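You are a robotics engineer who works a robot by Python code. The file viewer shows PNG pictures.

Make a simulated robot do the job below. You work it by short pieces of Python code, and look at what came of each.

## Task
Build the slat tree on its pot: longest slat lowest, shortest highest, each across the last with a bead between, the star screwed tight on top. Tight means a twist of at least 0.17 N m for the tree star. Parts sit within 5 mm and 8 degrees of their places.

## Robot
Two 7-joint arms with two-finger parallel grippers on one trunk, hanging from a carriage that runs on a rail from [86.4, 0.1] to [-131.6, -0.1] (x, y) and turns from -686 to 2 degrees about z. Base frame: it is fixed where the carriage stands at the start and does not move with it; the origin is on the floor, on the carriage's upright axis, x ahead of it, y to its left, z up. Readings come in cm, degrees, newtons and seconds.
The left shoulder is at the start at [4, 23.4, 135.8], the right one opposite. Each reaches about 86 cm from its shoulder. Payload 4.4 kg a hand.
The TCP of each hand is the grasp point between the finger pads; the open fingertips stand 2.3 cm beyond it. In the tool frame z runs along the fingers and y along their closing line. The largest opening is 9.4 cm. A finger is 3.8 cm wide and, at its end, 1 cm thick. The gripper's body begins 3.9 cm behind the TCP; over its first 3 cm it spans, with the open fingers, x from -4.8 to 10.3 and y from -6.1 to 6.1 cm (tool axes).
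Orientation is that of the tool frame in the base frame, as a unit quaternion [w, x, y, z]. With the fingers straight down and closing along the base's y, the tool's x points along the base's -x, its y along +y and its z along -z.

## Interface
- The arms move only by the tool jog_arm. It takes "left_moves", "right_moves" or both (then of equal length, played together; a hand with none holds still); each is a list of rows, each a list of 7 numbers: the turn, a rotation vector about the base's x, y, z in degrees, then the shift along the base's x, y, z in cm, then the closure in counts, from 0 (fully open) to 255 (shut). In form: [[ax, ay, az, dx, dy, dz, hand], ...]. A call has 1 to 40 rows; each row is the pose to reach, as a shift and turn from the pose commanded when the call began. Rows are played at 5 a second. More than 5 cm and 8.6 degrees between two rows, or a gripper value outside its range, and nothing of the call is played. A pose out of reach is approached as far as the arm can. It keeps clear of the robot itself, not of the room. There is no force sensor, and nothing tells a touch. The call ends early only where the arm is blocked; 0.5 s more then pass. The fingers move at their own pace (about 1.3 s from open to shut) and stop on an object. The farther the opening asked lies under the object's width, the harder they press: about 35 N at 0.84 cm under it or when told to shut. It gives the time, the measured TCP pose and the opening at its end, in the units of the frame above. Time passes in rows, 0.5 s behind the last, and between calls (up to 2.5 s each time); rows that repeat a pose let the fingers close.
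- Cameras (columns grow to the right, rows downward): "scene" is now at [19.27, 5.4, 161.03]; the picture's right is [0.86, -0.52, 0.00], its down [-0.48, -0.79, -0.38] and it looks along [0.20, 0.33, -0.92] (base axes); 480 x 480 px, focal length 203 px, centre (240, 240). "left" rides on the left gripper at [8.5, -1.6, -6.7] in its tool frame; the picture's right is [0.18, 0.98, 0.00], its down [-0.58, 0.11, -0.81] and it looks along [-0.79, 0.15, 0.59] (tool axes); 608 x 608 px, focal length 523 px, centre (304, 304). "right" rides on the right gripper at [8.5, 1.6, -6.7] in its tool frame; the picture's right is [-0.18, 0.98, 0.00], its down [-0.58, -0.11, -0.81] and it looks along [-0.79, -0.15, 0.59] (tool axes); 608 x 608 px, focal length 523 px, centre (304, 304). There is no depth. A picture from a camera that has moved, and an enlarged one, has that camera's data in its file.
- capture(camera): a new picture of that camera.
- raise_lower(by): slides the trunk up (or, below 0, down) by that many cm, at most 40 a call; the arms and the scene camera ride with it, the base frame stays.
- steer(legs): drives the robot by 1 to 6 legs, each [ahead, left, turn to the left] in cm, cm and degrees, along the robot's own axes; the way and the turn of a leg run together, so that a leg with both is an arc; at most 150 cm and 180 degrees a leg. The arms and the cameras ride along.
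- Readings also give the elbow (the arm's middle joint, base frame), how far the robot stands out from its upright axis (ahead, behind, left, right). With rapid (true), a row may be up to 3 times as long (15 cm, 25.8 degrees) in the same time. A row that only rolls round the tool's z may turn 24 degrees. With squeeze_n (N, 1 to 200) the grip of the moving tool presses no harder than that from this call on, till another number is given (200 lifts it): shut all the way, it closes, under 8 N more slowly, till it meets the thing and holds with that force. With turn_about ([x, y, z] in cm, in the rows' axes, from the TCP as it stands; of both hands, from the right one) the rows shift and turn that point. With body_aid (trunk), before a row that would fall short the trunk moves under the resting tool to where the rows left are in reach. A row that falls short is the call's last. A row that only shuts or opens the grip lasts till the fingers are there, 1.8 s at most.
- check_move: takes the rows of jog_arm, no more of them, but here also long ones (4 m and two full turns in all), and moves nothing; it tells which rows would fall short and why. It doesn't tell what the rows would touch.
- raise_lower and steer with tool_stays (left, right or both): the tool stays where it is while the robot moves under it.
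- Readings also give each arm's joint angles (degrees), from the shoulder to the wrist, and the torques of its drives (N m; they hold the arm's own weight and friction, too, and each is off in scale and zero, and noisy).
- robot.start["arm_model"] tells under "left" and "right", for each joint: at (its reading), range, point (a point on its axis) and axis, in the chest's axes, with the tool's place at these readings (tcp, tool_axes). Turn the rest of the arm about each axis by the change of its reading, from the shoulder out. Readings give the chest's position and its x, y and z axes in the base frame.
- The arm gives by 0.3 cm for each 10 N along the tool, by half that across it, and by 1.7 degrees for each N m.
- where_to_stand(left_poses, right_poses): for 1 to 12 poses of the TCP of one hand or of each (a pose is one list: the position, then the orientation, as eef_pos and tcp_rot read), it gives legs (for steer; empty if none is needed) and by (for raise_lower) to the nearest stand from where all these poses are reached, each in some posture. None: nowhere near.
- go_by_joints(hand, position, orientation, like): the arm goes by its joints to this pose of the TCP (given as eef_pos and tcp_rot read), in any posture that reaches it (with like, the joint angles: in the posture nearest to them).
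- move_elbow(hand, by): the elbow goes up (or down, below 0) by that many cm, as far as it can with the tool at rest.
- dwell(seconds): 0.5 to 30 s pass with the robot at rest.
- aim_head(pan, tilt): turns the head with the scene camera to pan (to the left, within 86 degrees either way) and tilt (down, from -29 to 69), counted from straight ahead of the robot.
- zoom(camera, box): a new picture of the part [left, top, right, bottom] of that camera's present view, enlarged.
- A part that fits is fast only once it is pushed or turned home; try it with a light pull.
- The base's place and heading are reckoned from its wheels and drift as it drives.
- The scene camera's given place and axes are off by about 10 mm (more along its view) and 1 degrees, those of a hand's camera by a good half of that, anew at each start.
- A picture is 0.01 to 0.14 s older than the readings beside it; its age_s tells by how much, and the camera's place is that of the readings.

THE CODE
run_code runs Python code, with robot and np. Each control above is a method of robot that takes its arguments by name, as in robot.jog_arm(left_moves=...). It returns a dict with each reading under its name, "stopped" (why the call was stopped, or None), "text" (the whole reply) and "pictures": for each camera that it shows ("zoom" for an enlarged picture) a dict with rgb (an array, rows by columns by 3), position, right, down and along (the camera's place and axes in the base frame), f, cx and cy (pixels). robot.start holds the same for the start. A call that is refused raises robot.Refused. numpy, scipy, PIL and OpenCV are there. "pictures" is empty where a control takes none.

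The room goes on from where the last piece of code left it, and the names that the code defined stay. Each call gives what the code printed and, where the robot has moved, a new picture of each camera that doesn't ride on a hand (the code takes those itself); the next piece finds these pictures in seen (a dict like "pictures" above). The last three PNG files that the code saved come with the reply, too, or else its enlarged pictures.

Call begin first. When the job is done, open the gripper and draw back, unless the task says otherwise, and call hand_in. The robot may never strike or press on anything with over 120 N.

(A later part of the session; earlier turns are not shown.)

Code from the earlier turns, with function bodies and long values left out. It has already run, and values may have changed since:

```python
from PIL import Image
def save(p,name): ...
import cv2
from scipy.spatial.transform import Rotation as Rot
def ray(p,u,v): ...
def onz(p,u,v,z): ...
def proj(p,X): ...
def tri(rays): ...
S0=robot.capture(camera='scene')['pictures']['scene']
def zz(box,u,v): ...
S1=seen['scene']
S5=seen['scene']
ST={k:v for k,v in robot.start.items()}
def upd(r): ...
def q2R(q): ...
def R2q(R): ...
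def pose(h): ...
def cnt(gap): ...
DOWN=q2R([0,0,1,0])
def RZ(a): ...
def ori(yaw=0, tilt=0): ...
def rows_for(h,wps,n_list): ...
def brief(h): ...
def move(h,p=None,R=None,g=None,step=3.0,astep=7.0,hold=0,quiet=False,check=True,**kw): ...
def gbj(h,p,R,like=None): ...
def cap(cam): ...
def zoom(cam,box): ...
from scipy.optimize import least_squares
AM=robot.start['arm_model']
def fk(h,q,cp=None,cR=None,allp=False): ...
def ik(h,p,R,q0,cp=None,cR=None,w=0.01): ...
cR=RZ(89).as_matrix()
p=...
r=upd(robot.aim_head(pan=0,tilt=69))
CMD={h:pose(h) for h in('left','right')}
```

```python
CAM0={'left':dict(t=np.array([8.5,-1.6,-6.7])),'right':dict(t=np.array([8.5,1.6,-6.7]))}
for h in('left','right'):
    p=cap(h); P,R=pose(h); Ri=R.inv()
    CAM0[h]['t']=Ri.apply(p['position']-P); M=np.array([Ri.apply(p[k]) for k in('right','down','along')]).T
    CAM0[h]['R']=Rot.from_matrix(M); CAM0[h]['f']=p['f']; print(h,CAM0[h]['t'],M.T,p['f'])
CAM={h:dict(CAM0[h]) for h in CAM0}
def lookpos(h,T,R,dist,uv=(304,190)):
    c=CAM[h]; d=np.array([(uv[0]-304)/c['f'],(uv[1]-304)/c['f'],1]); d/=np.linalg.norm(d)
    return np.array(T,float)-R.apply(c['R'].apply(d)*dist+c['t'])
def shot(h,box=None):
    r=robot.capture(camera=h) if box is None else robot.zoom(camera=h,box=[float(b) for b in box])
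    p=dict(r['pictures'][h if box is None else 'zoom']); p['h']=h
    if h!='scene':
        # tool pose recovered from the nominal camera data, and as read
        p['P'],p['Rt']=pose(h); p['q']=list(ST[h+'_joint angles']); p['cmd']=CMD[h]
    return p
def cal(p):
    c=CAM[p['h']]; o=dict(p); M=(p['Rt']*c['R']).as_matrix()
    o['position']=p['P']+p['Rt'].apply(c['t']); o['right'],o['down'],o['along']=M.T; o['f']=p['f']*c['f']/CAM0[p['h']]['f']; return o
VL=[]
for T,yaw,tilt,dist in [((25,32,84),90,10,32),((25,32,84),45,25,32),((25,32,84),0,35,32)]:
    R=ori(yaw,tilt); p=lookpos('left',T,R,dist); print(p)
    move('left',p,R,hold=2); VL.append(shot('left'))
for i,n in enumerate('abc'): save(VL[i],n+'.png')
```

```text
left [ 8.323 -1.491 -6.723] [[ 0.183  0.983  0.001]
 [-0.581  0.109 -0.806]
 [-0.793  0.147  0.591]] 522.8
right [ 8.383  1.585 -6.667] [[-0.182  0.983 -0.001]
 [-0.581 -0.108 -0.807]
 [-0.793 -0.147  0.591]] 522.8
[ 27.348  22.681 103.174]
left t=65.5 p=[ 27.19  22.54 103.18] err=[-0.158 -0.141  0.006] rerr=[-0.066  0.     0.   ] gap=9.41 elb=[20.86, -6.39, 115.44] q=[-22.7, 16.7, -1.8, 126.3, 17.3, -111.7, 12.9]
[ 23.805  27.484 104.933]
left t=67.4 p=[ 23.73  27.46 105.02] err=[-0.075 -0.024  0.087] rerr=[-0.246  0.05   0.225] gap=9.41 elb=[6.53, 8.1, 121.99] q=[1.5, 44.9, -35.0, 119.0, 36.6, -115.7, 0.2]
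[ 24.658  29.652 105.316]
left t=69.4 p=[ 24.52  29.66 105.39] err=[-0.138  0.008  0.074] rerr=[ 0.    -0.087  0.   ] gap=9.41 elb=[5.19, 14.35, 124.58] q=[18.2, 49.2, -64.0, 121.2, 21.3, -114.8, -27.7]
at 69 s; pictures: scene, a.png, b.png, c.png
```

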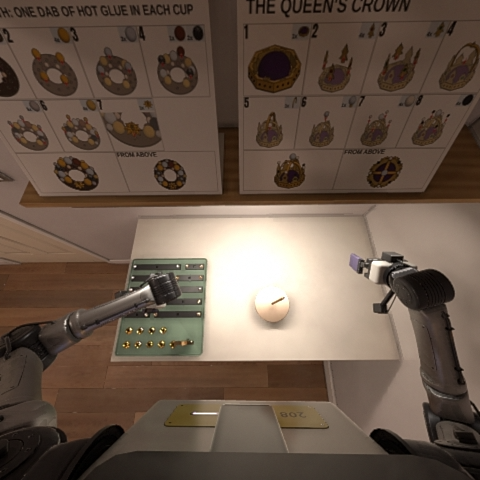

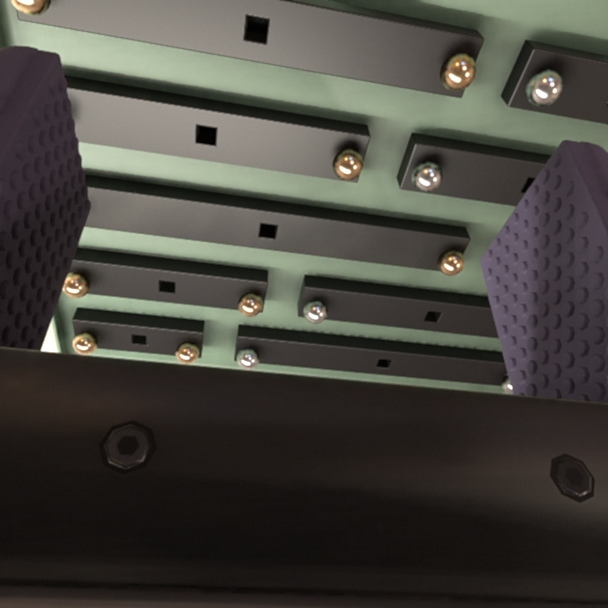

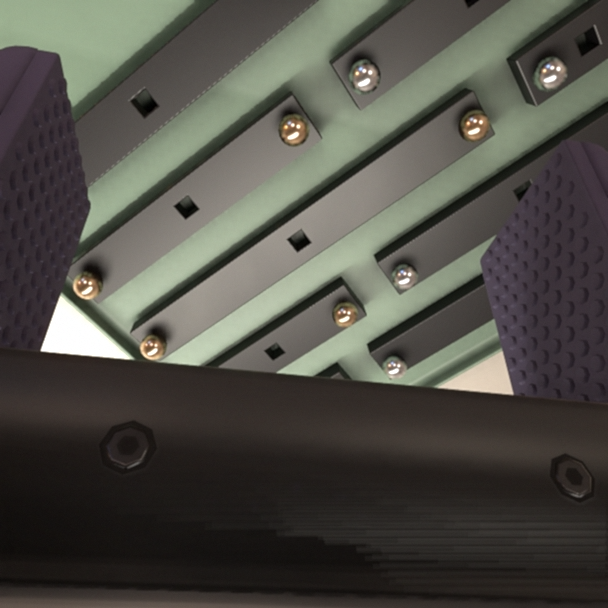

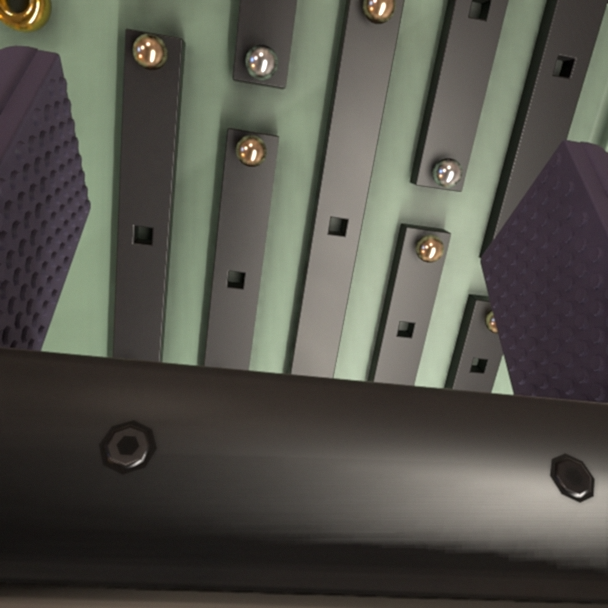

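```python
for T,yaw,tilt,dist in [((20,34,84),0,0,30),((24,36,84),-45,10,28),((24,34,84),-80,30,30),((18,34,84),0,15,22),((18,36,84),60,0,24),((22,34,84),135,10,30),((24,34,84),170,30,30),((28,34,84),170,5,24)]:
    R=ori(yaw,tilt); p=lookpos('left',T,R,dist)
    try:
        move('left',p,R,hold=2); VL.append(shot('left'))
    except RuntimeError as e: print(T,yaw,p,e)
for v in VL:
    Ri=v['Rt'].inv(); M=np.array([v[k] for k in('right','down','along')]).T
    print(Ri.apply(v['position']-v['P']), np.degrees((Ri*Rot.from_matrix(M)*CAM0['left']['R'].inv()).as_rotvec()))
def sheet(ims,name,cols=3,crop=None,scale=1):
    ims=[np.asarray(i['rgb'] if isinstance(i,dict) else i).astype(np.uint8) for i in ims]
    if crop: ims=[i[crop[1]:crop[3],crop[0]:crop[2]] for i in ims]
    if scale!=1: ims=[cv2.resize(i,None,fx=scale,fy=scale,interpolation=cv2.INTER_CUBIC if scale>1 else cv2.INTER_AREA) for i in ims]
    H=max(i.shape[0] for i in ims);W=max(i.shape[1] for i in ims); rows=(len(ims)+cols-1)//cols
    o=np.zeros((H*rows,W*cols,3),np.uint8)
    for k,i in enumerate(ims): o[k//cols*H:k//cols*H+i.shape[0],k%cols*W:k%cols*W+i.shape[1]]=i
    Image.fromarray(o).save(name)
sheet(VL[3:],'a.png',2,(0,0,608,400))
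r=robot.capture(camera='left'); print(r.keys(), r['text'])
```

```text
left t=71.2 p=[ 8.58 31.73 99.88] err=[-0.215 -0.162  0.115] rerr=[-0.229 -0.115  0.   ] gap=9.41 elb=[-2.78, 9.04, 136.21] q=[8.9, 72.3, -52.8, 101.4, 58.9, -54.3, -58.0]
left t=73.3 p=[17.56 39.75 99.65] err=[ 0.026 -0.073 -0.119] rerr=[ 0.102 -0.226 -0.118] gap=9.41 elb=[1.85, 14.53, 130.41] q=[22.7, 58.9, -60.6, 101.6, 41.0, -66.7, -88.1]
left t=75.7 p=[ 21.51  35.37 103.32] err=[-0.098 -0.057  0.064] rerr=[-0.036 -0.193  0.112] gap=9.41 elb=[-1.02, 11.21, 132.87] q=[16.7, 65.7, -67.3, 119.7, 8.2, -59.1, -94.6]
left t=78.5 p=[14.52 32.88 95.01] err=[-0.215  0.029  0.022] rerr=[ 0.227 -0.068 -0.03 ] gap=9.41 elb=[2.24, 9.9, 127.22] q=[8.0, 56.1, -50.9, 99.5, 32.4, -73.1, -45.5]
left t=81.1 p=[15.24 28.85 95.36] err=[-0.313 -0.134  0.092] rerr=[ 0.057 -0.099 -0.155] gap=9.41 elb=[1.71, 3.88, 127.56] q=[-9.2, 56.6, -32.2, 103.6, 42.8, -64.4, 2.9]
left t=83.9 p=[ 29.29  29.64 101.42] err=[-0.068  0.016 -0.052] rerr=[0.166 0.003 0.062] gap=9.41 elb=[11.65, 2.8, 118.22] q=[-8.7, 34.5, -19.9, 116.4, 38.1, -95.9, 76.9]
left t=85.5 p=[ 25.95  35.79 103.27] err=[-0.21   0.03   0.014] rerr=[0.036 0.112 0.152] gap=9.41 elb=[14.76, 4.68, 116.16] q=[-5.3, 27.4, -1.0, 104.0, 57.5, -96.7, 91.7]
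left t=87.1 p=[34.39 34.4  96.02] err=[-0.045  0.125  0.159] rerr=[0.205 0.033 0.129] gap=9.41 elb=[20.57, 4.61, 114.14] q=[-4.8, 19.7, -20.5, 104.1, 21.3, -90.8, 104.7]
[ 8.315 -1.6   -6.679] [-0.061  0.063 -0.052]
[ 8.364 -1.539 -6.713] [-0.159  0.064 -0.041]
[ 8.375 -1.57  -6.74 ] [-0.037  0.08  -0.069]
[ 8.457 -1.576 -6.611] [ 0.002 -0.145  0.003]
[ 8.76  -1.665 -6.851] [-0.026  0.129 -0.067]
[ 8.63  -1.546 -6.588] [-0.048  0.137 -0.064]
[ 8.589 -1.359 -6.636] [-0.03   0.12  -0.126]
[ 8.318 -1.515 -6.713] [-0.084  0.084 -0.175]
[ 8.327 -1.508 -6.839] [-0.141  0.063 -0.128]
[ 8.366 -1.693 -6.633] [-0.121  0.07  -0.015]
[ 8.489 -1.702 -6.609] [-0.055 -0.039 -0.115]
dict_keys(['stopped', 'text', 'taken', 'pictures']) taken
at 87 s; pictures: scene, a.png
```

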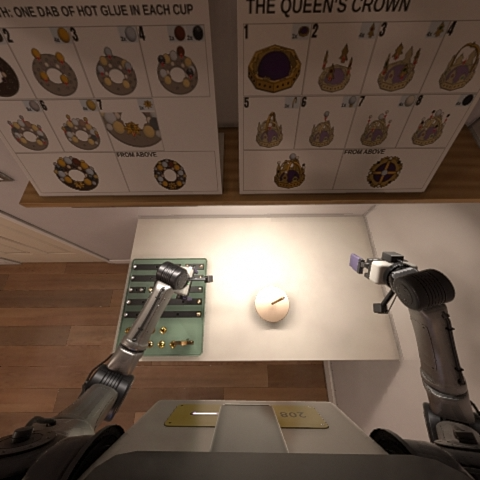

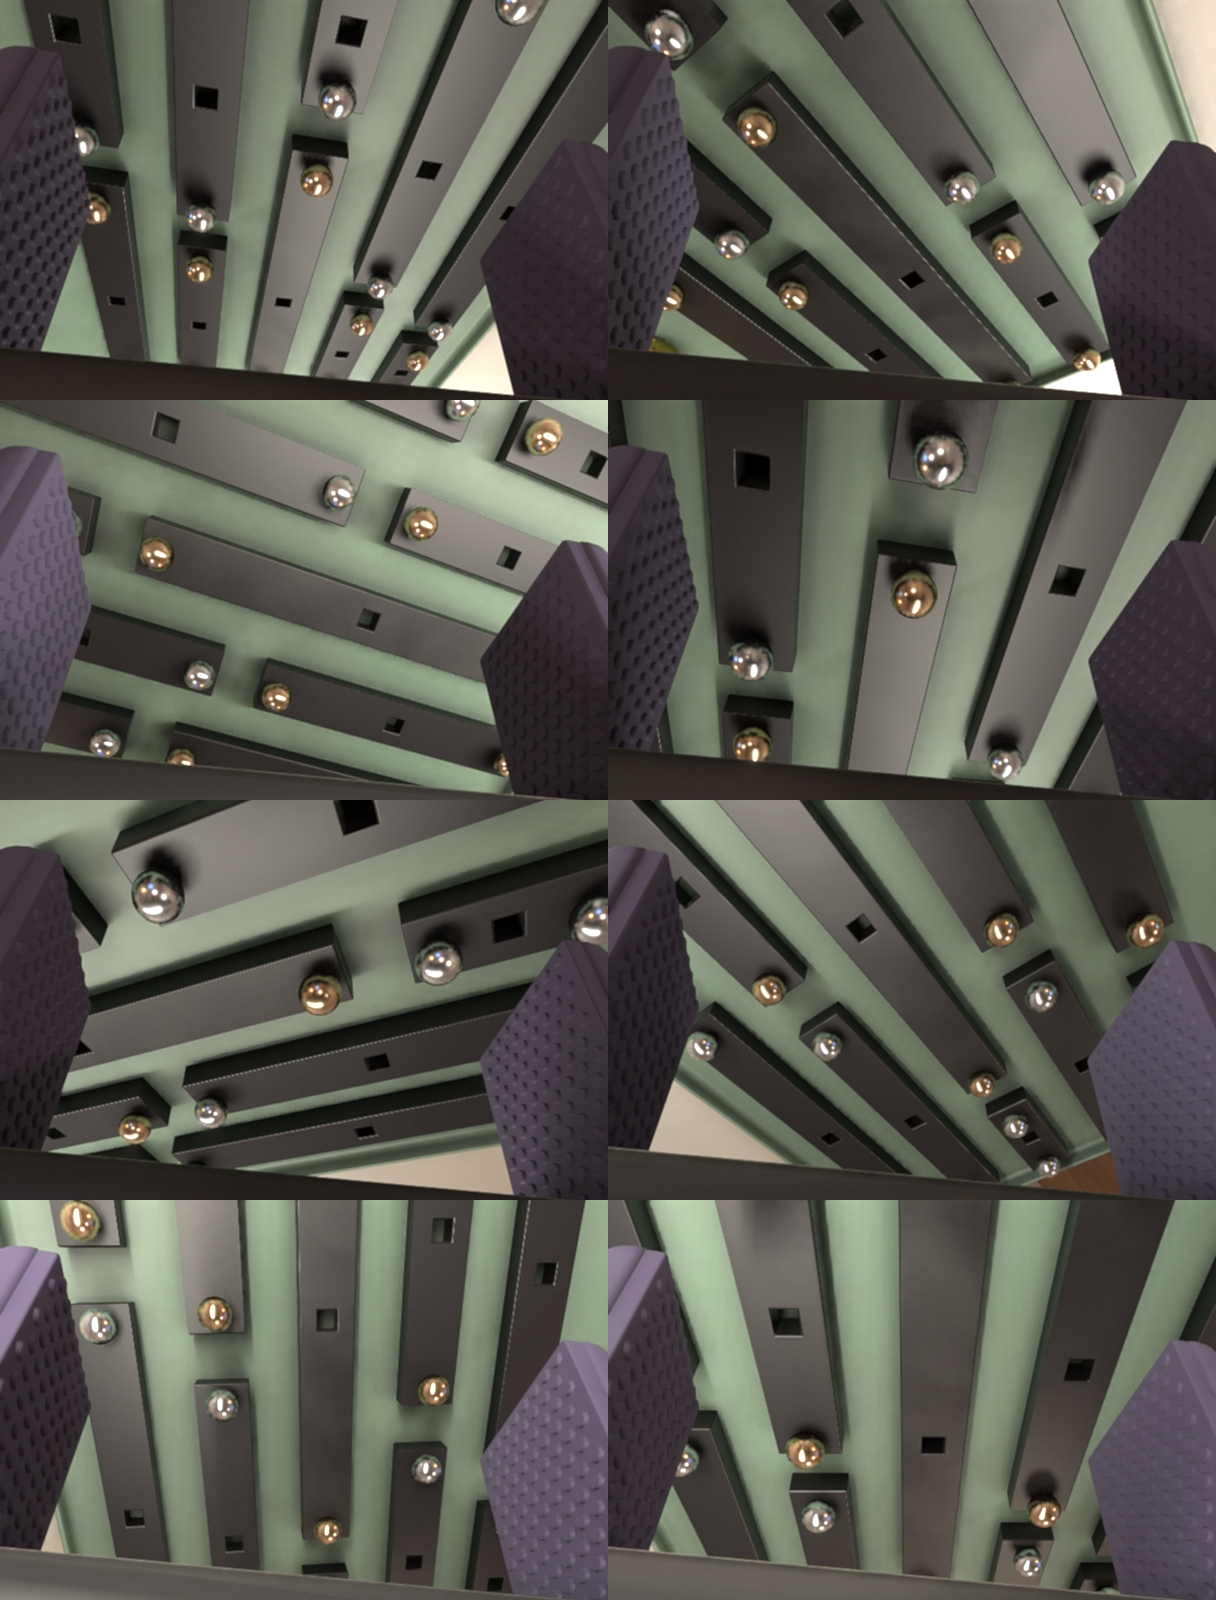

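```python
O=[
"R1h 256 29,R1a 458 71,L1b 544 88,R2h 206 134,R2a 348 164,L2b 426 176,R3h 267 231,R3a 451 263,R4h 167 287,R4b 75 285,R4a 250 305,L4b 315 312,L4h 432 316,R5h 139 339,R5b 85 344,R5a 187 354,L5b 247 358,L5h 383 363",
"R1h 145 101,R2h 187 206,R2a 293 129,R2b 88 286,L2b 364 75,R3h 299 240,R3a 474 125,R3b 152 347,L3b 550 73,L3h 588 40,R4h 274 351,R4a 344 314,L4b 404 275,L5b 394 367",
"R1h 143 234,R1a 149 50,R2h 236 279,R2a 250 151,L2b 260 62,R3h 338 226,R4h 405 329,R4a 429 248,L4b 446 173,L5h 564 67,R5h 479 365",
"L1h 66 29,L2h 205 97,L3h 351 30,L3b 337 101,R3a 316 180,L2b 201 218,R2a 199 269,R1h 117 300,R2h 199 325,R3h 283 302,L4h 428 170,L4b 380 287,R4a 361 324,R4h 342 354,L5b 440 331,R5a 417 361",
"L3b 60 35,R3a 147 128,L4h 236 18,L4b 353 187,L5b 498 186,R4a 397 249,R4h 439 299,R4b 479 360,R3h 304 279,L2b 123 244,R2a 185 295,R2h 268 354",
"L4h 166 27,L4b 339 92,R5a 542 37,R5h 593 64,R4a 421 123,R4h 509 158,R3a 156 153,R3h 369 219,L2b 200 275,R2a 276 297,R2h 394 324,L1b 105 343",
"L2h 144 69,L3b 333 61,L4h 459 180,R3a 305 195,L2b 141 260,R2a 143 346,L4b 396 362",
"L2b 157 96,R3a 319 194,L3b 438 163,L3h 509 127,L4h 376 261,L4b 210 312,R4a 134 329,L5h 365 331",
"R3h 252 128,R4a 160 190,R2a 394 130,R1a 538 130,L2b 434 197,L4b 219 246,L5b 95 246,R3a 375 284,L3b 407 326,L4h 306 321,L5h 222 338,L3a 441 367",
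"R5a 80 20,L5b 97 125,R4a 214 115,L4b 222 205,R3h 327 119,R2h 442 29,R1h 545 73,R2a 433 190,L2b 427 269,R3a 328 331,L5h 134 317,L4h 234 343,L2h 414 362",
"R4h 178 121,R4a 196 252,L4b 210 317,R3h 324 245,R2h 471 169,R2a 436 312,L2b 419 363"]
OBS=[(i,s.split()[0],float(s.split()[1]),float(s.split()[2])) for i,l in enumerate(O) for s in l.split(',')]
names=sorted({o[1] for o in OBS if sum(x[1]==o[1] for x in OBS)>1}); OBS=[o for o in OBS if o[1] in names]
TN={'left':np.array([8.5,-1.6,-6.7]),'right':np.array([8.5,1.6,-6.7])}
def nomR(h):
    s=1 if h=='left' else -1
    a=-TN[h]+np.array([0,0,0]); 
    return CAM0[h]['R']
def toolpose(v,src):
    h=v['h']
    if src=='cam':
        Rc=Rot.from_matrix(np.array([v[k] for k in('right','down','along')]).T); R=Rc*CAM0[h]['R'].inv(); return v['position']-R.apply(TN[h]),R
    if src=='read': return v['P'],v['Rt']
    if src=='cmd': return v['cmd']
    if src=='fk': return fk(h,v['q'])
def ba(src,free=0,k1=True):
    TP=[toolpose(v,src) for v in VL]
    X0=np.array([tri([ray(VL[o[0]],o[2],o[3]) for o in OBS if o[1]==n])[0] for n in names])
    vi=np.array([o[0] for o in OBS]); ni=np.array([names.index(o[1]) for o in OBS]); uv=np.array([o[2:] for o in OBS])+0.5
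    def f(x):
        t=x[:3]; Rc=CAM0['left']['R']*Rot.from_rotvec(x[3:6]); ff=x[6]; k=x[7]*k1; X=x[8:8+3*len(names)].reshape(-1,3); d=x[8+3*len(names):].reshape(-1,6)
        res=np.zeros((len(OBS),2))
        for i,(P,R) in enumerate(TP):
            if free: P=P+d[i,:3]; R=Rot.from_rotvec(np.radians(d[i,3:]))*R
            m=vi==i; Y=(R*Rc).inv().apply(X[ni[m]]-(P+R.apply(t))); xy=Y[:,:2]/Y[:,2:]; xy=xy*(1+k*(xy**2).sum(1,keepdims=True))
            res[m]=304+ff*xy-uv[m]
        return np.r_[res.ravel(),(d/np.array([.1,.1,.1,.15,.15,.15])*0.5).ravel()]
    s=least_squares(f,np.r_[TN['left'],0,0,0,522.8,0,X0.ravel(),np.zeros(6*len(VL)*free)])
    r=s.fun[:2*len(OBS)]; print(src,free,'rms',r.std().round(2),'t',s.x[:3],'rot',np.degrees(s.x[3:6]),'f',s.x[6].round(1),'k',s.x[7].round(4))
    return s
for src in('cam','read','cmd','fk'): ba(src)
for src in('cam','cmd'):
    s=ba(src,1); print(s.x[8+3*len(names):].reshape(-1,6))
for n,X in zip(names,s.x[8:].reshape(-1,3)): print(n,X)
```

```text
cam 0 rms 1.25 t [ 7.337 -1.591 -6.601] rot [-0.335  0.032 -0.22 ] f 516.9 k 0.0033
read 0 rms 1.0 t [ 7.43  -1.317 -6.282] rot [-0.57  -0.601  0.17 ] f 525.5 k -0.0142
cmd 0 rms 1.58 t [ 7.232 -1.103 -6.286] rot [-0.195 -1.058  0.566] f 526.1 k 0.0041
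fk 0 rms 0.88 t [ 7.204 -1.387 -6.426] rot [-0.081 -0.291 -0.017] f 521.9 k 0.0104
cam 1 rms 0.39 t [ 7.288 -1.342 -6.549] rot [-0.069 -0.543  0.061] f 521.5 k 0.0033
[[-0.039  0.019  0.103 -0.008 -0.036 -0.012]
 [-0.015  0.034  0.054 -0.066  0.062  0.076]
 [-0.082  0.066  0.003 -0.025 -0.011 -0.038]
 [-0.05   0.116 -0.01   0.079 -0.04  -0.113]
 [ 0.12   0.004 -0.069 -0.072  0.007  0.007]
 [-0.079 -0.06   0.042  0.091  0.047  0.016]
 [ 0.04  -0.156 -0.062  0.081 -0.031  0.029]
 [ 0.059 -0.018 -0.055 -0.057  0.061  0.048]
 [ 0.058 -0.018 -0.088  0.113 -0.01  -0.133]
 [-0.023  0.019  0.041  0.013  0.061 -0.003]
 [ 0.01  -0.006  0.042 -0.057  0.022  0.162]]
cmd 1 rms 0.39 t [ 7.187 -1.288 -6.554] rot [-0.058 -0.549  0.146] f 521.9 k 0.004
[[-0.059 -0.021 -0.001 -0.128 -0.    -0.072]
 [ 0.025  0.006  0.024 -0.16   0.114  0.147]
 [-0.029  0.027 -0.003 -0.03  -0.025 -0.082]
 [ 0.057 -0.123  0.041 -0.164 -0.198 -0.206]
 [ 0.117 -0.031 -0.038 -0.019 -0.067 -0.143]
 [ 0.026  0.043  0.045  0.164 -0.057  0.071]
 [-0.101  0.04  -0.067  0.204  0.026  0.02 ]
 [-0.012 -0.036  0.032 -0.031  0.054  0.004]
 [-0.047 -0.042 -0.065  0.124  0.037 -0.073]
 [-0.071  0.028 -0.092  0.014  0.092  0.011]
 [ 0.096  0.11   0.123  0.033  0.058  0.271]]
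L1b [16.306 23.623 88.541]
L2b [19.882 28.55  88.476]
L2h [14.018 28.58  87.664]
L3b [12.784 33.591 88.471]
L3h [10.475 33.601 87.691]
L4b [23.521 38.45  88.446]
L4h [15.897 38.497 87.667]
L5b [27.136 43.409 88.429]
L5h [17.704 43.495 87.632]
R1a [20.174 23.579 88.382]
R1h [28.736 23.561 87.621]
R2a [23.828 28.523 88.467]
R2h [30.575 28.482 87.625]
R3a [16.716 33.525 88.48 ]
R3h [27.06  33.507 87.672]
R4a [27.465 38.437 88.477]
R4b [37.437 38.364 88.448]
R4h [32.443 38.387 87.679]
R5a [31.054 43.323 88.497]
R5h [34.217 43.308 87.707]
at 87 s; pictures: none, as the robot has not moved
```

```python
_tp=toolpose
def toolpose(v,src):
    if src!='mix': return _tp(v,src)
    W=dict(cam=.3,read=.25,fk=.4,cmd=.05); T={k:_tp(v,k) for k in W}
    P=sum(W[k]*T[k][0] for k in W); R=Rot.from_quat([T[k][1].as_quat() for k in W]).mean([.4,.15,.4,.05]); return P,R
for k in('cam','read','cmd'): 
    D=np.array([np.r_[_tp(v,k)[0]-_tp(v,'fk')[0],np.degrees((_tp(v,k)[1]*_tp(v,'fk')[1].inv()).as_rotvec())] for v in VL]); print(k,D.mean(0),D.std(0))
ba('mix',0,False); s=ba('mix',1,False)
CAM['left']=dict(t=s.x[:3],R=CAM0['left']['R']*Rot.from_rotvec(s.x[3:6]),f=s.x[6])
PT={n:X for n,X in zip(names,s.x[8:].reshape(-1,3))}
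def cal(p):
    c=CAM[p['h']]; o=dict(p); P,R=toolpose(p,'mix'); M=(R*c['R']).as_matrix(); o['TP']=(P,R)
    o['position']=P+R.apply(c['t']); o['right'],o['down'],o['along']=M.T; o['f']=p['f']*c['f']/CAM0[p['h']]['f']; return o
move('left',[36,32,114],ori(90,0))
VR=[]
R=ori(0,0); p=lookpos('left',(70.5,28,110),R,26); print(p)
move('left',p,R,hold=2); VR.append(shot('left')); save(VR[-1],'a.png')
```

```text
cam [-0.043  0.132 -0.056 -0.015  0.052  0.089] [0.058 0.061 0.068 0.079 0.085 0.067]
read [-0.006  0.005 -0.035 -0.017  0.008  0.036] [0.079 0.044 0.066 0.034 0.081 0.081]
cmd [ 0.131  0.04  -0.077 -0.037  0.062  0.001] [0.091 0.071 0.068 0.153 0.108 0.1  ]
mix 0 rms 0.72 t [ 7.275 -1.42  -6.419] rot [-0.287 -0.296 -0.023] f 521.2 k -7464.727
mix 1 rms 0.39 t [ 7.222 -1.291 -6.474] rot [-0.08  -0.576  0.164] f 521.1 k -10179.1893
left t=90.0 p=[ 35.81  31.93 114.05] err=[-0.19 -0.07  0.05] rerr=[-0.081  0.081 -0.162] gap=9.41 elb=[7.96, 16.63, 123.88] q=[20.7, 44.2, -49.3, 132.7, 46.0, -105.3, 65.2]
[ 60.741  26.405 123.003]
left t=93.3 p=[ 60.61  26.47 122.85] err=[-0.131  0.065 -0.153] rerr=[0.229 0.229 0.344] gap=9.41 elb=[30.64, 38.87, 134.84] q=[66.6, 7.5, -91.4, 126.3, 68.4, -100.2, 28.2]
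at 93 s; pictures: scene, a.png
```

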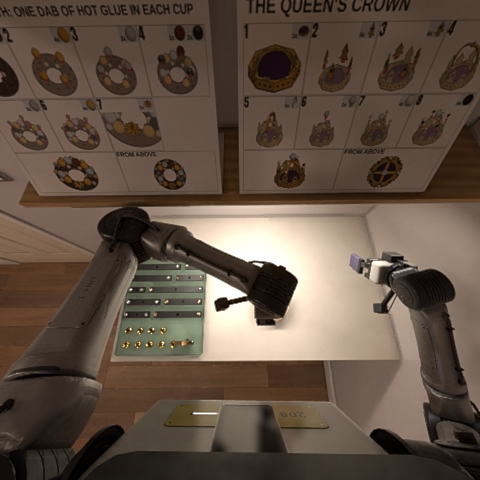

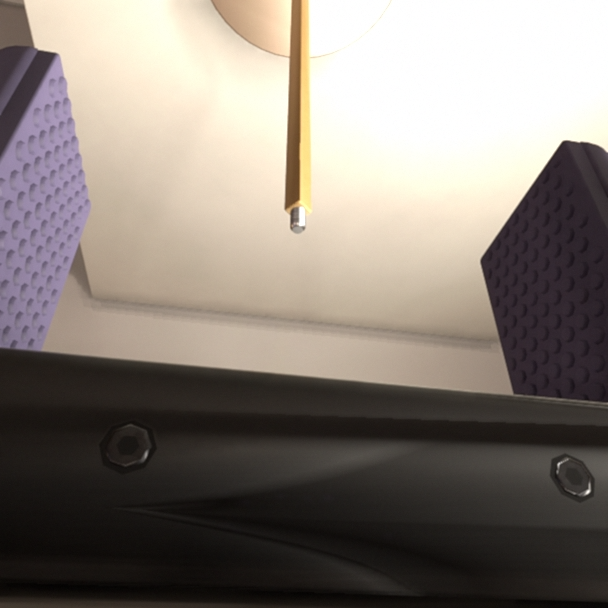

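```python
S6=cap('scene'); print(S6['position'])
print('Lcorner',tri([ray(S6,20,204),ray(S1,64,298),ray(S0,50,153),ray(S5,65,192)]))
print('Lcorner S6+S2',tri([ray(S6,20,204),ray(S1,64,298)]))
for z in(130,133,136): print(onz(S6,120,205,z),onz(S0,120,127,z))
za=zoom('scene',[0,160,160,320]); save(za,'b.png')
VR.append(shot('left',[247,165,348,266])); save(VR[-1],'a.png')
sheet([S0['rgb'][40:200,0:240],S1['rgb'][170:330,30:270]],'c.png',1,scale=3)
```

```text
[ 55.69  22.22 174.73]
Lcorner (array([  5.013,  47.894, 133.219]), [0.432, 0.874, 0.514, 0.859])
Lcorner S6+S2 (array([  5.698,  47.542, 134.431]), [0.103, 0.103])
[ 25.749  49.552 130.   ] [ 17.454  51.941 130.   ]
[ 27.757  47.719 133.   ] [ 17.63   47.441 133.   ]
[ 29.765  45.886 136.   ] [ 17.805  42.942 136.   ]
at 93 s; pictures: b.png, a.png, c.png
```

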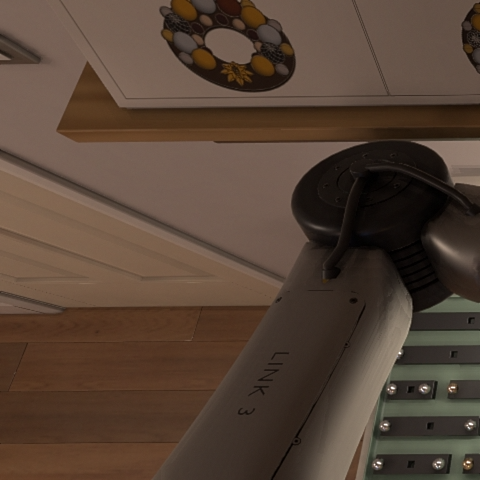

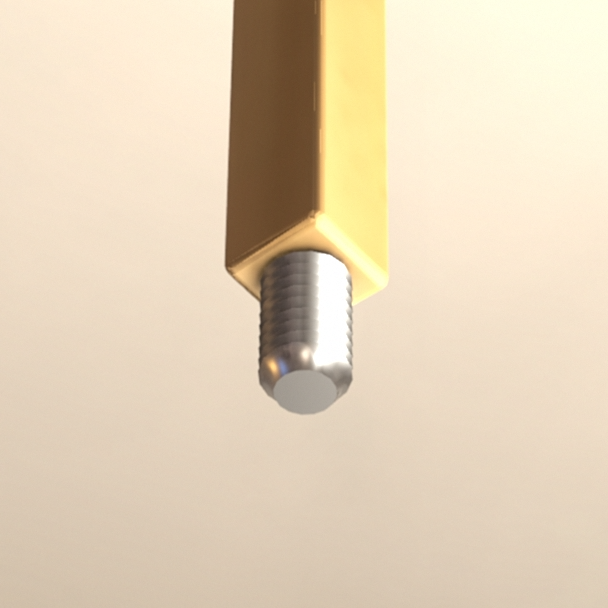

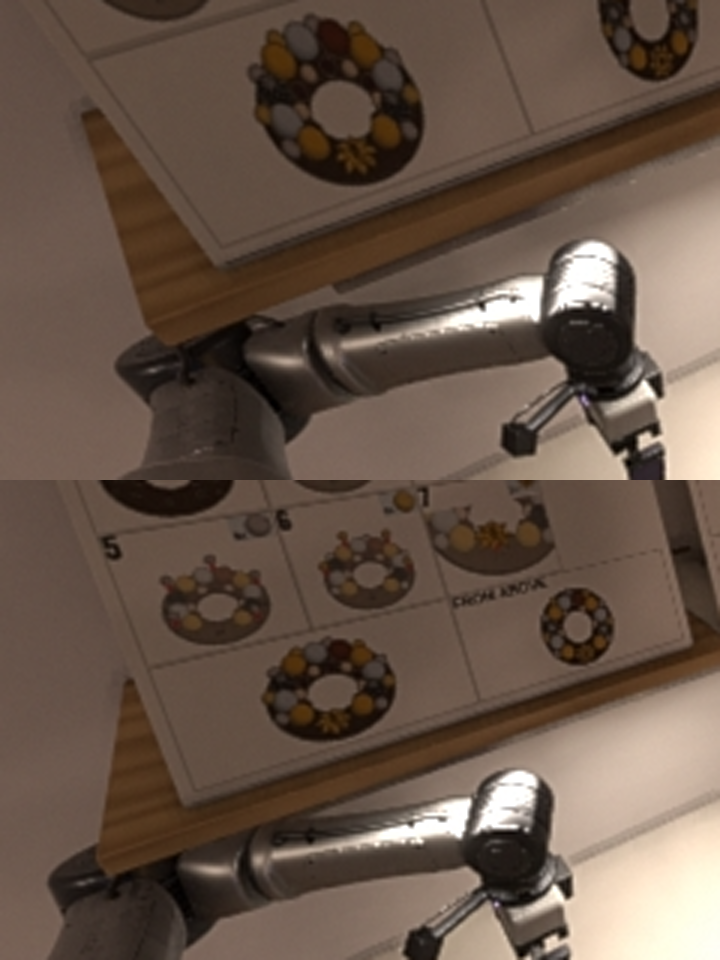

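```python
move('left',[60.7,21,121])
r=upd(robot.steer(legs=[[0,10,0]])); print(r['stopped'],r['robot x, y, heading'],r['chest position'],r['chest axes'])
CMD={h:pose(h) for h in('left','right')}
def elbmax(h,p,R):
    s=fk(h,ST[h+'_joint angles'],allp=True)[2][1]; w=np.array(p)-R.apply([0,0,16.2]); d=np.linalg.norm(w-s); u=(w-s)/d
    a=(37.6**2-32.7**2+d*d)/(2*d); r=np.sqrt(max(0,37.6**2-a*a)); return (s+a*u)[1]+r*np.sqrt(1-u[1]**2)
for x in (30,40,50,60,71): print(x,[round(elbmax('left',[x,y,116],DOWN),1) for y in(15,20,28,33)])
VR=[]
T=(70.6,28,112.5)
for yaw,tilt,dist in[(0,0,20),(-40,0,18),(45,0,18),(90,0,18)]:
    R=ori(yaw,tilt); p=lookpos('left',T,R,dist,(304,220)); print(yaw,p,elbmax('left',p,R))
```

```text
left t=94.2 p=[ 60.62  20.93 120.84] err=[-0.08 -0.07 -0.16] rerr=[0.344 0.229 0.344] gap=9.41 elb=[33.2, 38.49, 134.28] q=[66.1, 3.6, -99.3, 130.5, 64.8, -97.8, 38.3]
None [45.39, 0.18, 89.3] [45.38, 0.12, 149.71] [[0.0156, 0.9999, 0.0001], [-0.9999, 0.0156, 0.0002], [0.0002, -0.0001, 1.0]]
30 [np.float64(42.1), np.float64(41.7), np.float64(40.4), np.float64(39.9)]
40 [np.float64(41.6), np.float64(42.1), np.float64(41.8), np.float64(41.5)]
50 [np.float64(40.1), np.float64(41.2), np.float64(41.9), np.float64(42.1)]
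60 [np.float64(37.5), np.float64(38.9), np.float64(40.3), np.float64(40.7)]
71 [np.float64(32.9), np.float64(34.5), np.float64(36.1), np.float64(36.6)]
0 [ 63.961  26.928 120.25 ] 39.46392463726659
-40 [ 66.039  30.736 118.827] 39.05585217176172
45 [ 67.477  23.695 118.827] 37.43919698619152
90 [ 71.436  22.747 118.827] 35.39835115443741
at 96 s; pictures: scene
```

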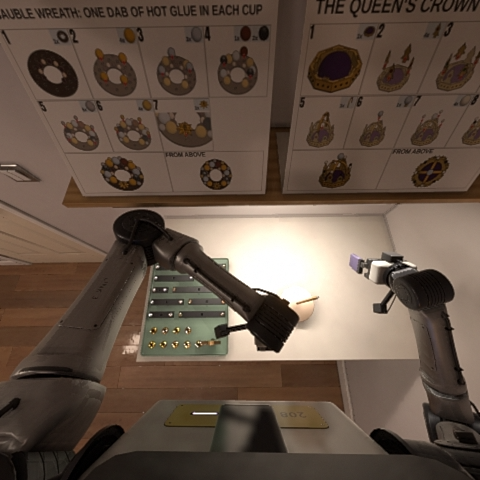

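```python
move('right',[95,30,117])
def zshot(h,X,half=50):
    p=cal(shot(h)); u,v=proj(p,X); u=float(np.clip(u,half,608-half)); v=float(np.clip(v,half,608-half))
    return p,cal(shot(h,[round(u-half),round(v-half),round(u-half)+2*half,round(v-half)+2*half]))
for yaw,tilt,dist in[(0,0,22),(-40,0,21),(45,0,21),(95,0,21)]:
    R=ori(yaw,tilt); p=lookpos('left',T,R,dist,(304,200))
    move('left',p,R,hold=2); VR.append(zshot('left',T,51))
sheet([v[1] for v in VR],'a.png',2); sheet([v[0] for v in VR],'b.png',2,(0,0,608,400))
print([(v[1]['f'],v[1]['cx'],v[1]['cy']) for v in VR])
```

```text
right t=97.0 p=[ 94.72  29.99 117.08] err=[-0.28 -0.01  0.08] rerr=[0.002 0.106 0.203] gap=9.4 elb=[92.87, -11.81, 125.35] q=[-36.4, 37.4, 33.7, 128.4, 47.4, -67.7, 2.8]
left t=99.4 p=[ 63.39  26.73 122.26] err=[ 0.232 -0.066  0.024] rerr=[0.115 0.229 0.229] gap=9.41 elb=[32.51, 37.89, 136.54] q=[68.7, -11.0, -93.6, 103.4, 69.8, -95.6, 25.2]
left t=101.1 p=[ 64.86  31.6  121.47] err=[ 0.151  0.08  -0.029] rerr=[-0.068  0.147  0.014] gap=9.41 elb=[32.88, 38.51, 138.96] q=[73.1, -11.4, -95.6, 94.5, 73.5, -89.3, -22.2]
left t=104.3 p=[ 66.72  22.57 121.56] err=[0.14  0.132 0.061] rerr=[0.106 0.044 0.028] gap=9.41 elb=[36.58, 34.58, 133.33] q=[62.0, -17.5, -93.1, 100.4, 64.5, -100.1, 72.4]
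Traceback (most recent call last):
  File "code23", line 7, in <module>
    move('left',p,R,hold=2); VR.append(zshot('left',T,51))
    ~~~~^^^^^^^^^^^^^^^^^^^
  File "code8", line 27, in move
    if 'every row is in reach' not in t: raise RuntimeError('check: '+t)
                                         ^^^^^^^^^^^^^^^^^^^^^^^^^^^^^^^
RuntimeError: check: left hand would fall short: row 7, 8, 9, 10 (row 7: joint 2 at its end (1 is at the shoulder); short by 0.9 cm and 6.0 degrees; no clear posture reaches the last pose from here; it does with the tool turned by [1.0, -15.0, 0.0] degrees about the base axes; with body_aid the robot looks for a place from which the rows are in reach)
at 104 s; pictures: scene, 122_zoom.png, 126_zoom.png, 130_zoom.png
```

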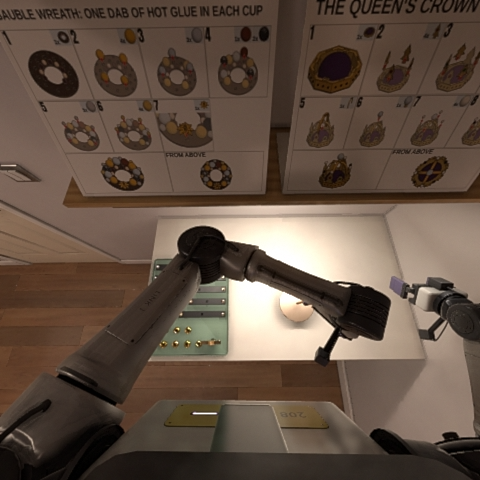

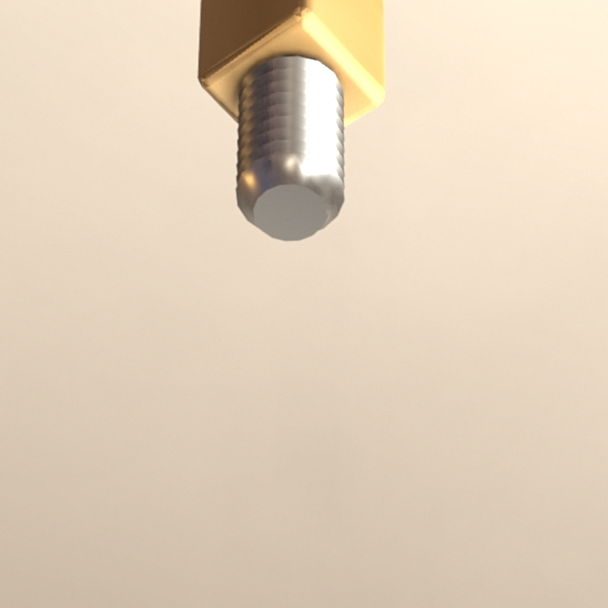

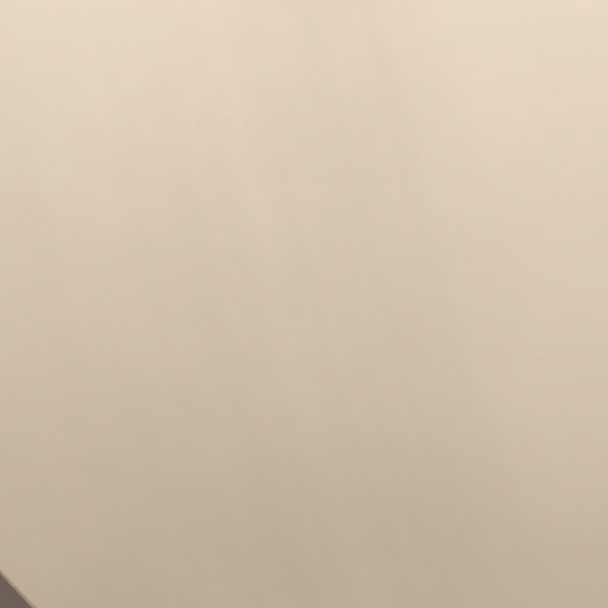

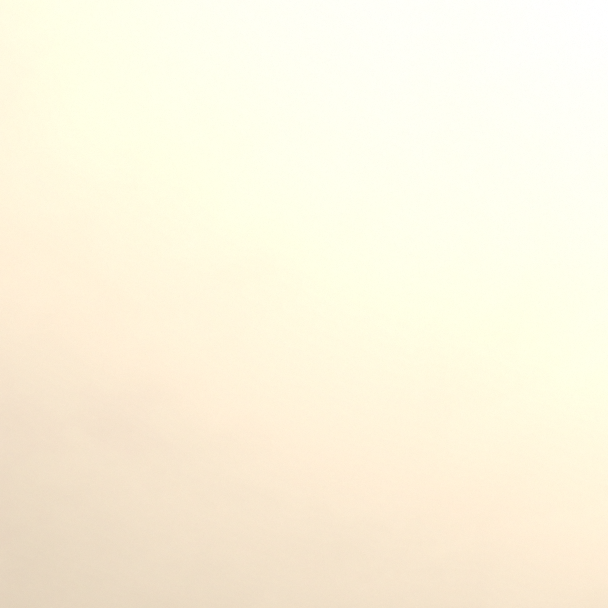

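```python
sheet([v[0] for v in VR],'b.png',2,(0,0,608,400))
print([(v[1]['f'],v[1]['cx'],v[1]['cy']) for v in VR])
```

```text
[(np.float64(3106.0576514403047), 315.9, 941.8), (np.float64(3106.0576514403047), 333.8, 923.9), (np.float64(3106.0576514403047), 310.0, 947.8)]
at 104 s; pictures: b.png
```

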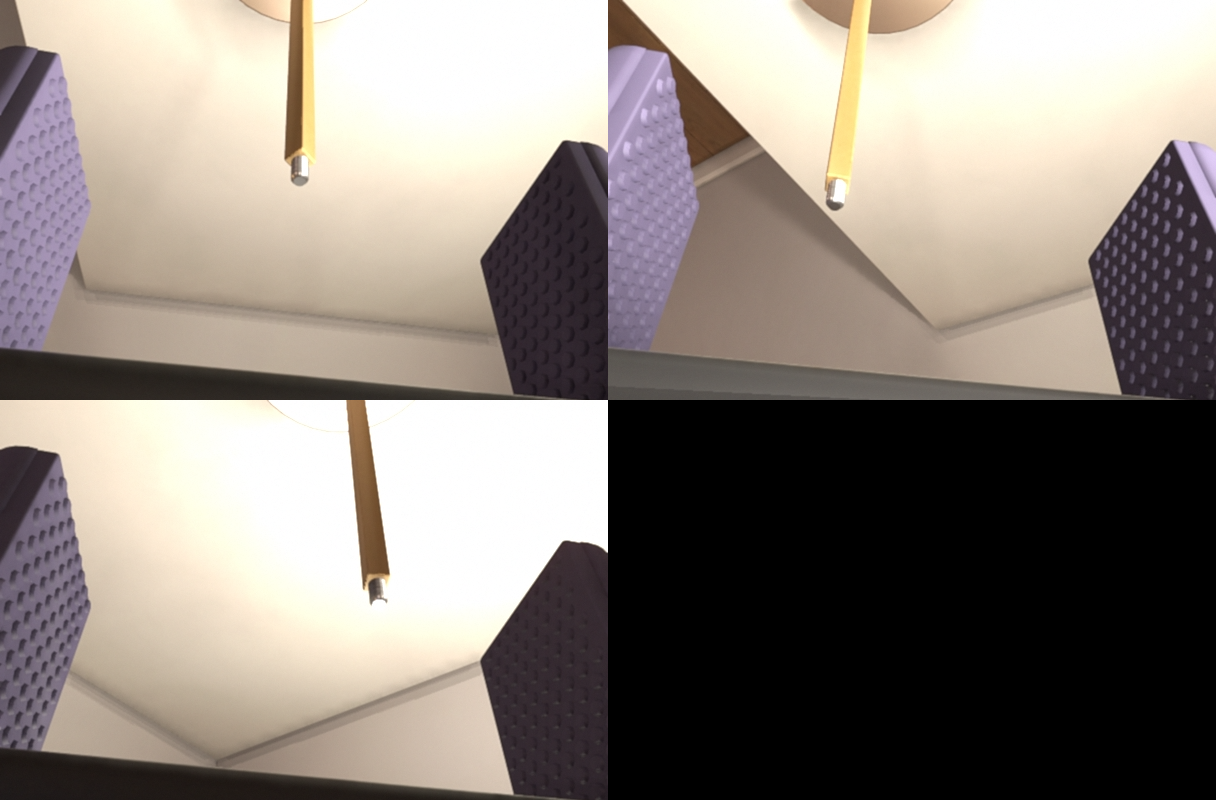

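```python
X,e=tri([ray(VR[0][1],291,212),ray(VR[1][0],227.3,205.3),ray(VR[2][0],379.5,205.5)]); print(X,e)
T=X.copy()
VR2=[]
for yaw,dist in[(90,18),(45,18),(0,18),(-40,18)]:
    R=ori(yaw,0); p=lookpos('left',T,R,dist,(304,200)); print(p)
    try:
        move('left',p,R,hold=2); VR2.append(zshot('left',T-[0,0,0.7],51))
    except RuntimeError as ex: print(ex)
sheet([v[1] for v in VR2],'a.png',2)
```

```text
[ 67.194  27.365 115.634] [0.045, 0.023, 0.031]
[ 67.944  22.59  122.422]
left t=106.2 p=[ 68.05  22.43 122.45] err=[ 0.106 -0.16   0.028] rerr=[-0.081  0.243  0.162] gap=9.41 elb=[38.0, 34.36, 134.06] q=[62.7, -19.7, -91.8, 97.9, 65.5, -100.7, 116.7]
[ 64.347  23.458 122.422]
left t=108.1 p=[ 64.32  23.44 122.37] err=[-0.027 -0.018 -0.052] rerr=[ 0.106  0.044 -0.227] gap=9.41 elb=[34.91, 37.49, 136.85] q=[68.9, -14.2, -95.4, 104.9, 70.0, -95.2, 75.1]
[ 62.418  26.615 122.422]
left t=110.0 p=[ 62.54  26.74 122.62] err=[0.122 0.125 0.198] rerr=[-0.115 -0.229 -0.229] gap=9.41 elb=[32.23, 39.02, 139.45] q=[74.4, -10.2, -97.4, 105.4, 74.0, -89.6, 27.3]
[ 63.053  29.861 122.422]
left t=111.7 p=[ 63.11  29.81 122.41] err=[ 0.057 -0.051 -0.012] rerr=[ 0.108 -0.039  0.014] gap=9.41 elb=[32.41, 40.1, 142.32] q=[78.8, -10.1, -99.4, 100.8, 77.6, -85.0, -16.7]
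at 112 s; pictures: scene, a.png
```

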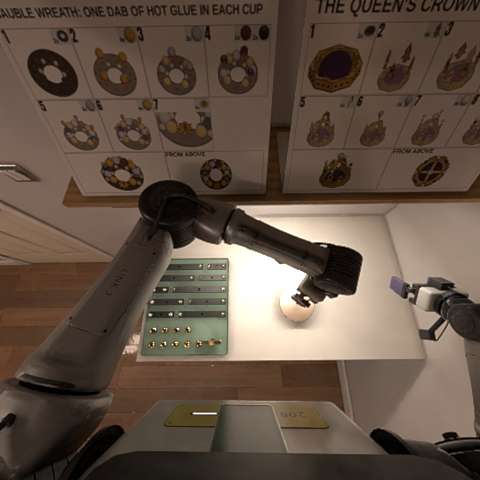

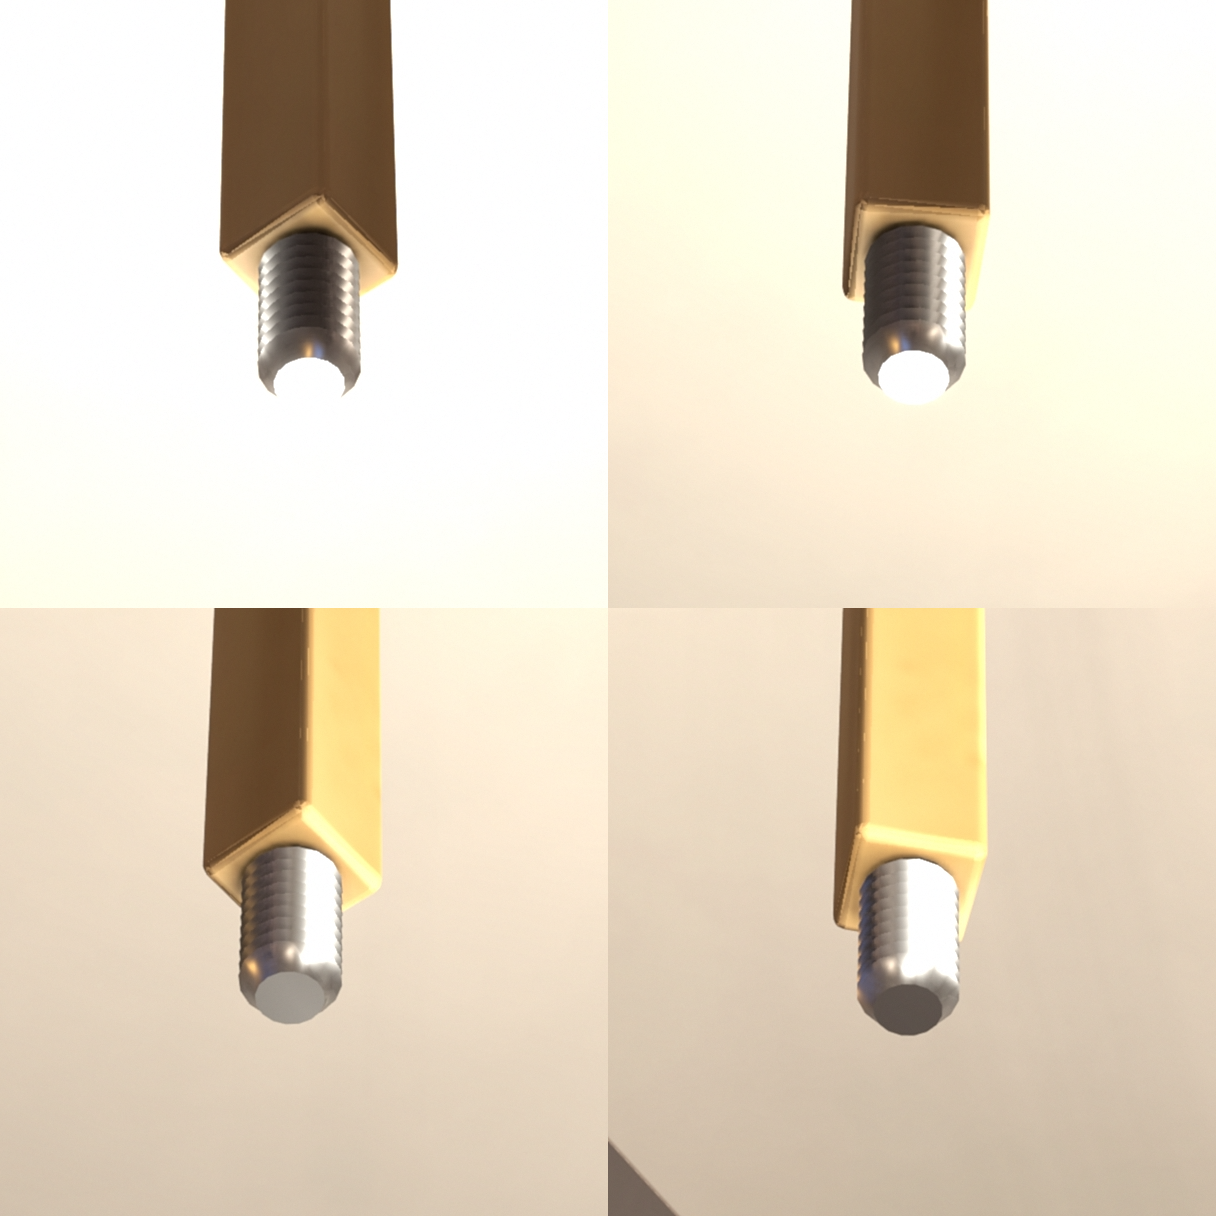

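```python
tips=[(309,384),(306,377),(290,389),(300,401)]
cs=[[(220,255),(322,194),(397,270)],[(236,294),(252,202),(381,208)],[(204,260),(302,194),(381,274)],[(226,315),(252,217),(379,238)]]
X,e=tri([ray(v[1],*t) for v,t in zip(VR2,tips)]); print(X,e)
for v,t,c3 in zip(VR2,tips,cs):
    p=v[1]; Xt=onz(p,*t,X[2])
    best=min(np.arange(0.8,1.6,0.01),key=lambda L:np.linalg.norm((onz(p,*c3[0],X[2]-L)+onz(p,*c3[2],X[2]-L))[:2]/2-Xt[:2]))
    C=[onz(p,*c,X[2]-best) for c in c3]; d1=C[1]-C[0]; d2=C[2]-C[1]; dd=C[2]-C[0]
    print(Xt,round(best,2),np.linalg.norm(d1).round(3),np.linalg.norm(d2).round(3),[round(np.degrees(np.arctan2(d[1],d[0]))%90,1) for d in(d1,d2)],round((np.degrees(np.arctan2(dd[1],dd[0]))+45)%90,1))
ROD=X.copy()
move('left',[60,22,121],ori(0,0))
move('left',[50,22,106],ori(0,0),hold=2); VP=[cal(shot('left'))]
move('left',[55,15,104],ori(45,0),hold=2); VP.append(cal(shot('left')))
sheet(VP,'a.png',2,(0,0,608,400))
```

```text
[ 67.179  27.32  115.669] [0.01, 0.05, 0.017, 0.055]
[ 67.17   27.314 115.669] 1.04 0.741 0.712 [np.float64(46.9), np.float64(48.9)] 49.0
[ 67.123  27.295 115.669] 1.06 0.686 0.741 [np.float64(46.1), np.float64(51.8)] 47.0
[ 67.19   27.305 115.669] 1.04 0.747 0.738 [np.float64(49.7), np.float64(48.4)] 49.4
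[ 67.241  27.333 115.669] 1.06 0.751 0.751 [np.float64(47.1), np.float64(48.4)] 47.8
left t=113.4 p=[ 60.13  22.12 121.25] err=[0.13 0.12 0.25] rerr=[ 0.115 -0.229  0.229] gap=9.41 elb=[32.11, 38.67, 138.14] q=[72.1, -9.8, -100.4, 113.7, 70.8, -90.7, 36.2]
left t=115.3 p=[ 50.16  21.92 106.12] err=[ 0.16 -0.08  0.12] rerr=[ 0.    -0.229  0.115] gap=9.41 elb=[22.3, 36.94, 130.97] q=[62.4, 4.5, -118.1, 115.3, 51.3, -77.8, 33.1]
left t=117.2 p=[ 55.11  15.   103.91] err=[ 0.11  0.   -0.09] rerr=[-0.044  0.106  0.178] gap=9.41 elb=[26.32, 30.01, 122.56] q=[45.6, -1.5, -112.5, 109.4, 41.9, -89.6, 76.4]
at 117 s; pictures: scene, a.png
```

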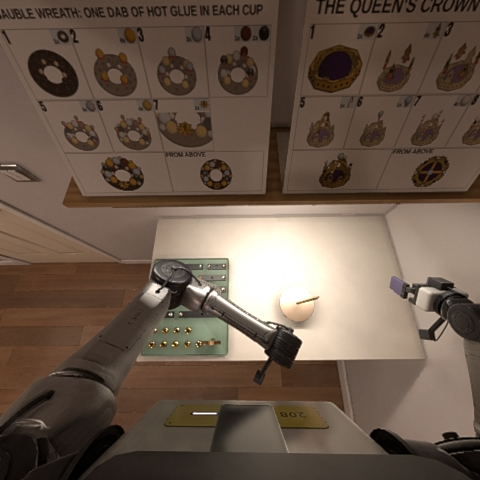

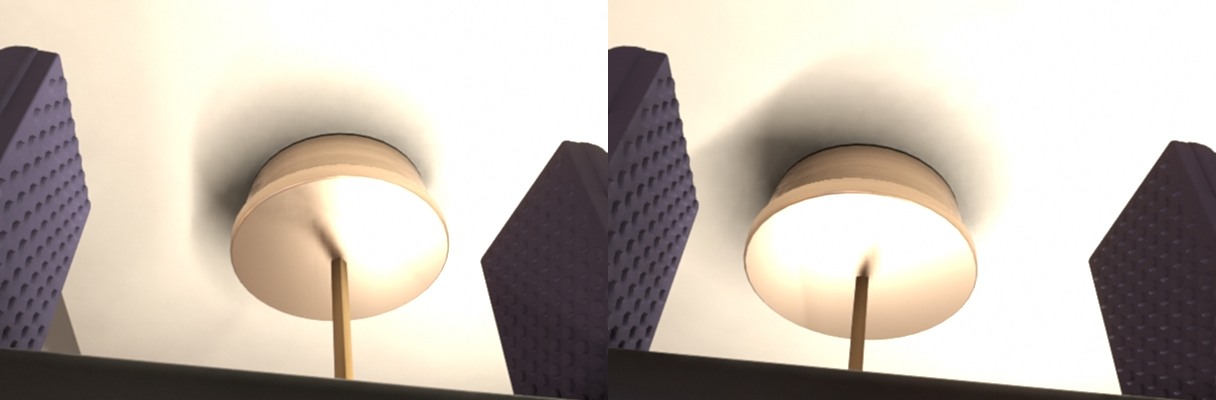

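```python
X,e=tri([ray(VP[0],339,261),ray(VP[1],254,279)]); print('rod base',X,e)
POTZ=X[2]
for p,pts in((VP[0],[(230,245),(449,245),(340,175),(340,320)]),(VP[1],[(136,258),(369,270),(255,190),(255,339)])):
    print([np.linalg.norm(onz(p,*q,POTZ)[:2]-X[:2]).round(2) for q in pts])
print(np.linalg.norm(onz(VP[0],340,133,86.5)[:2]-X[:2]))
VB=[]
for T_,yaw,tilt,dist in [((30,14,88),170,15,28),((30,14,88),90,10,26),((20,15,88),90,10,26),((18,15,88),0,25,26)]:
    R=ori(yaw,tilt); p=lookpos('left',T_,R,dist)
    try:
        move('left',p,R,hold=2); VB.append(cal(shot('left')))
    except RuntimeError as e: print(T_,yaw,p,e)
sheet(VB,'a.png',2,(0,0,608,400))
```

```text
rod base [67.211 27.187 90.951] [0.044, 0.044]
[np.float64(6.88), np.float64(6.8), np.float64(6.86), np.float64(6.73)]
[np.float64(6.8), np.float64(6.84), np.float64(6.99), np.float64(6.6)]
6.231786949368917
left t=121.4 p=[ 37.26  14.61 104.91] err=[0.115 0.025 0.039] rerr=[-0.066  0.128  0.039] gap=9.41 elb=[0.94, 8.2, 118.55] q=[5.2, 38.4, -72.9, 134.7, 21.0, -84.6, 159.7]
left t=124.2 p=[ 31.71   6.66 102.58] err=[0.115 0.012 0.08 ] rerr=[-0.139 -0.074  0.088] gap=9.41 elb=[-0.6, 12.71, 121.33] q=[16.6, 42.3, -97.9, 134.5, 21.2, -89.5, 97.1]
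left t=125.7 p=[ 21.74   7.86 102.58] err=[0.145 0.212 0.08 ] rerr=[-0.059 -0.14   0.256] gap=9.41 elb=[-8.66, 11.3, 129.54] q=[18.6, 60.8, -98.3, 136.9, 22.1, -75.1, 89.6]
left t=128.7 p=[ 14.76  13.42 103.92] err=[0.109 0.015 0.011] rerr=[-0.224 -0.042  0.05 ] gap=9.41 elb=[-8.05, 18.82, 132.2] q=[42.3, 57.4, -120.4, 136.0, 21.4, -95.5, 11.1]
at 129 s; pictures: scene, a.png
```

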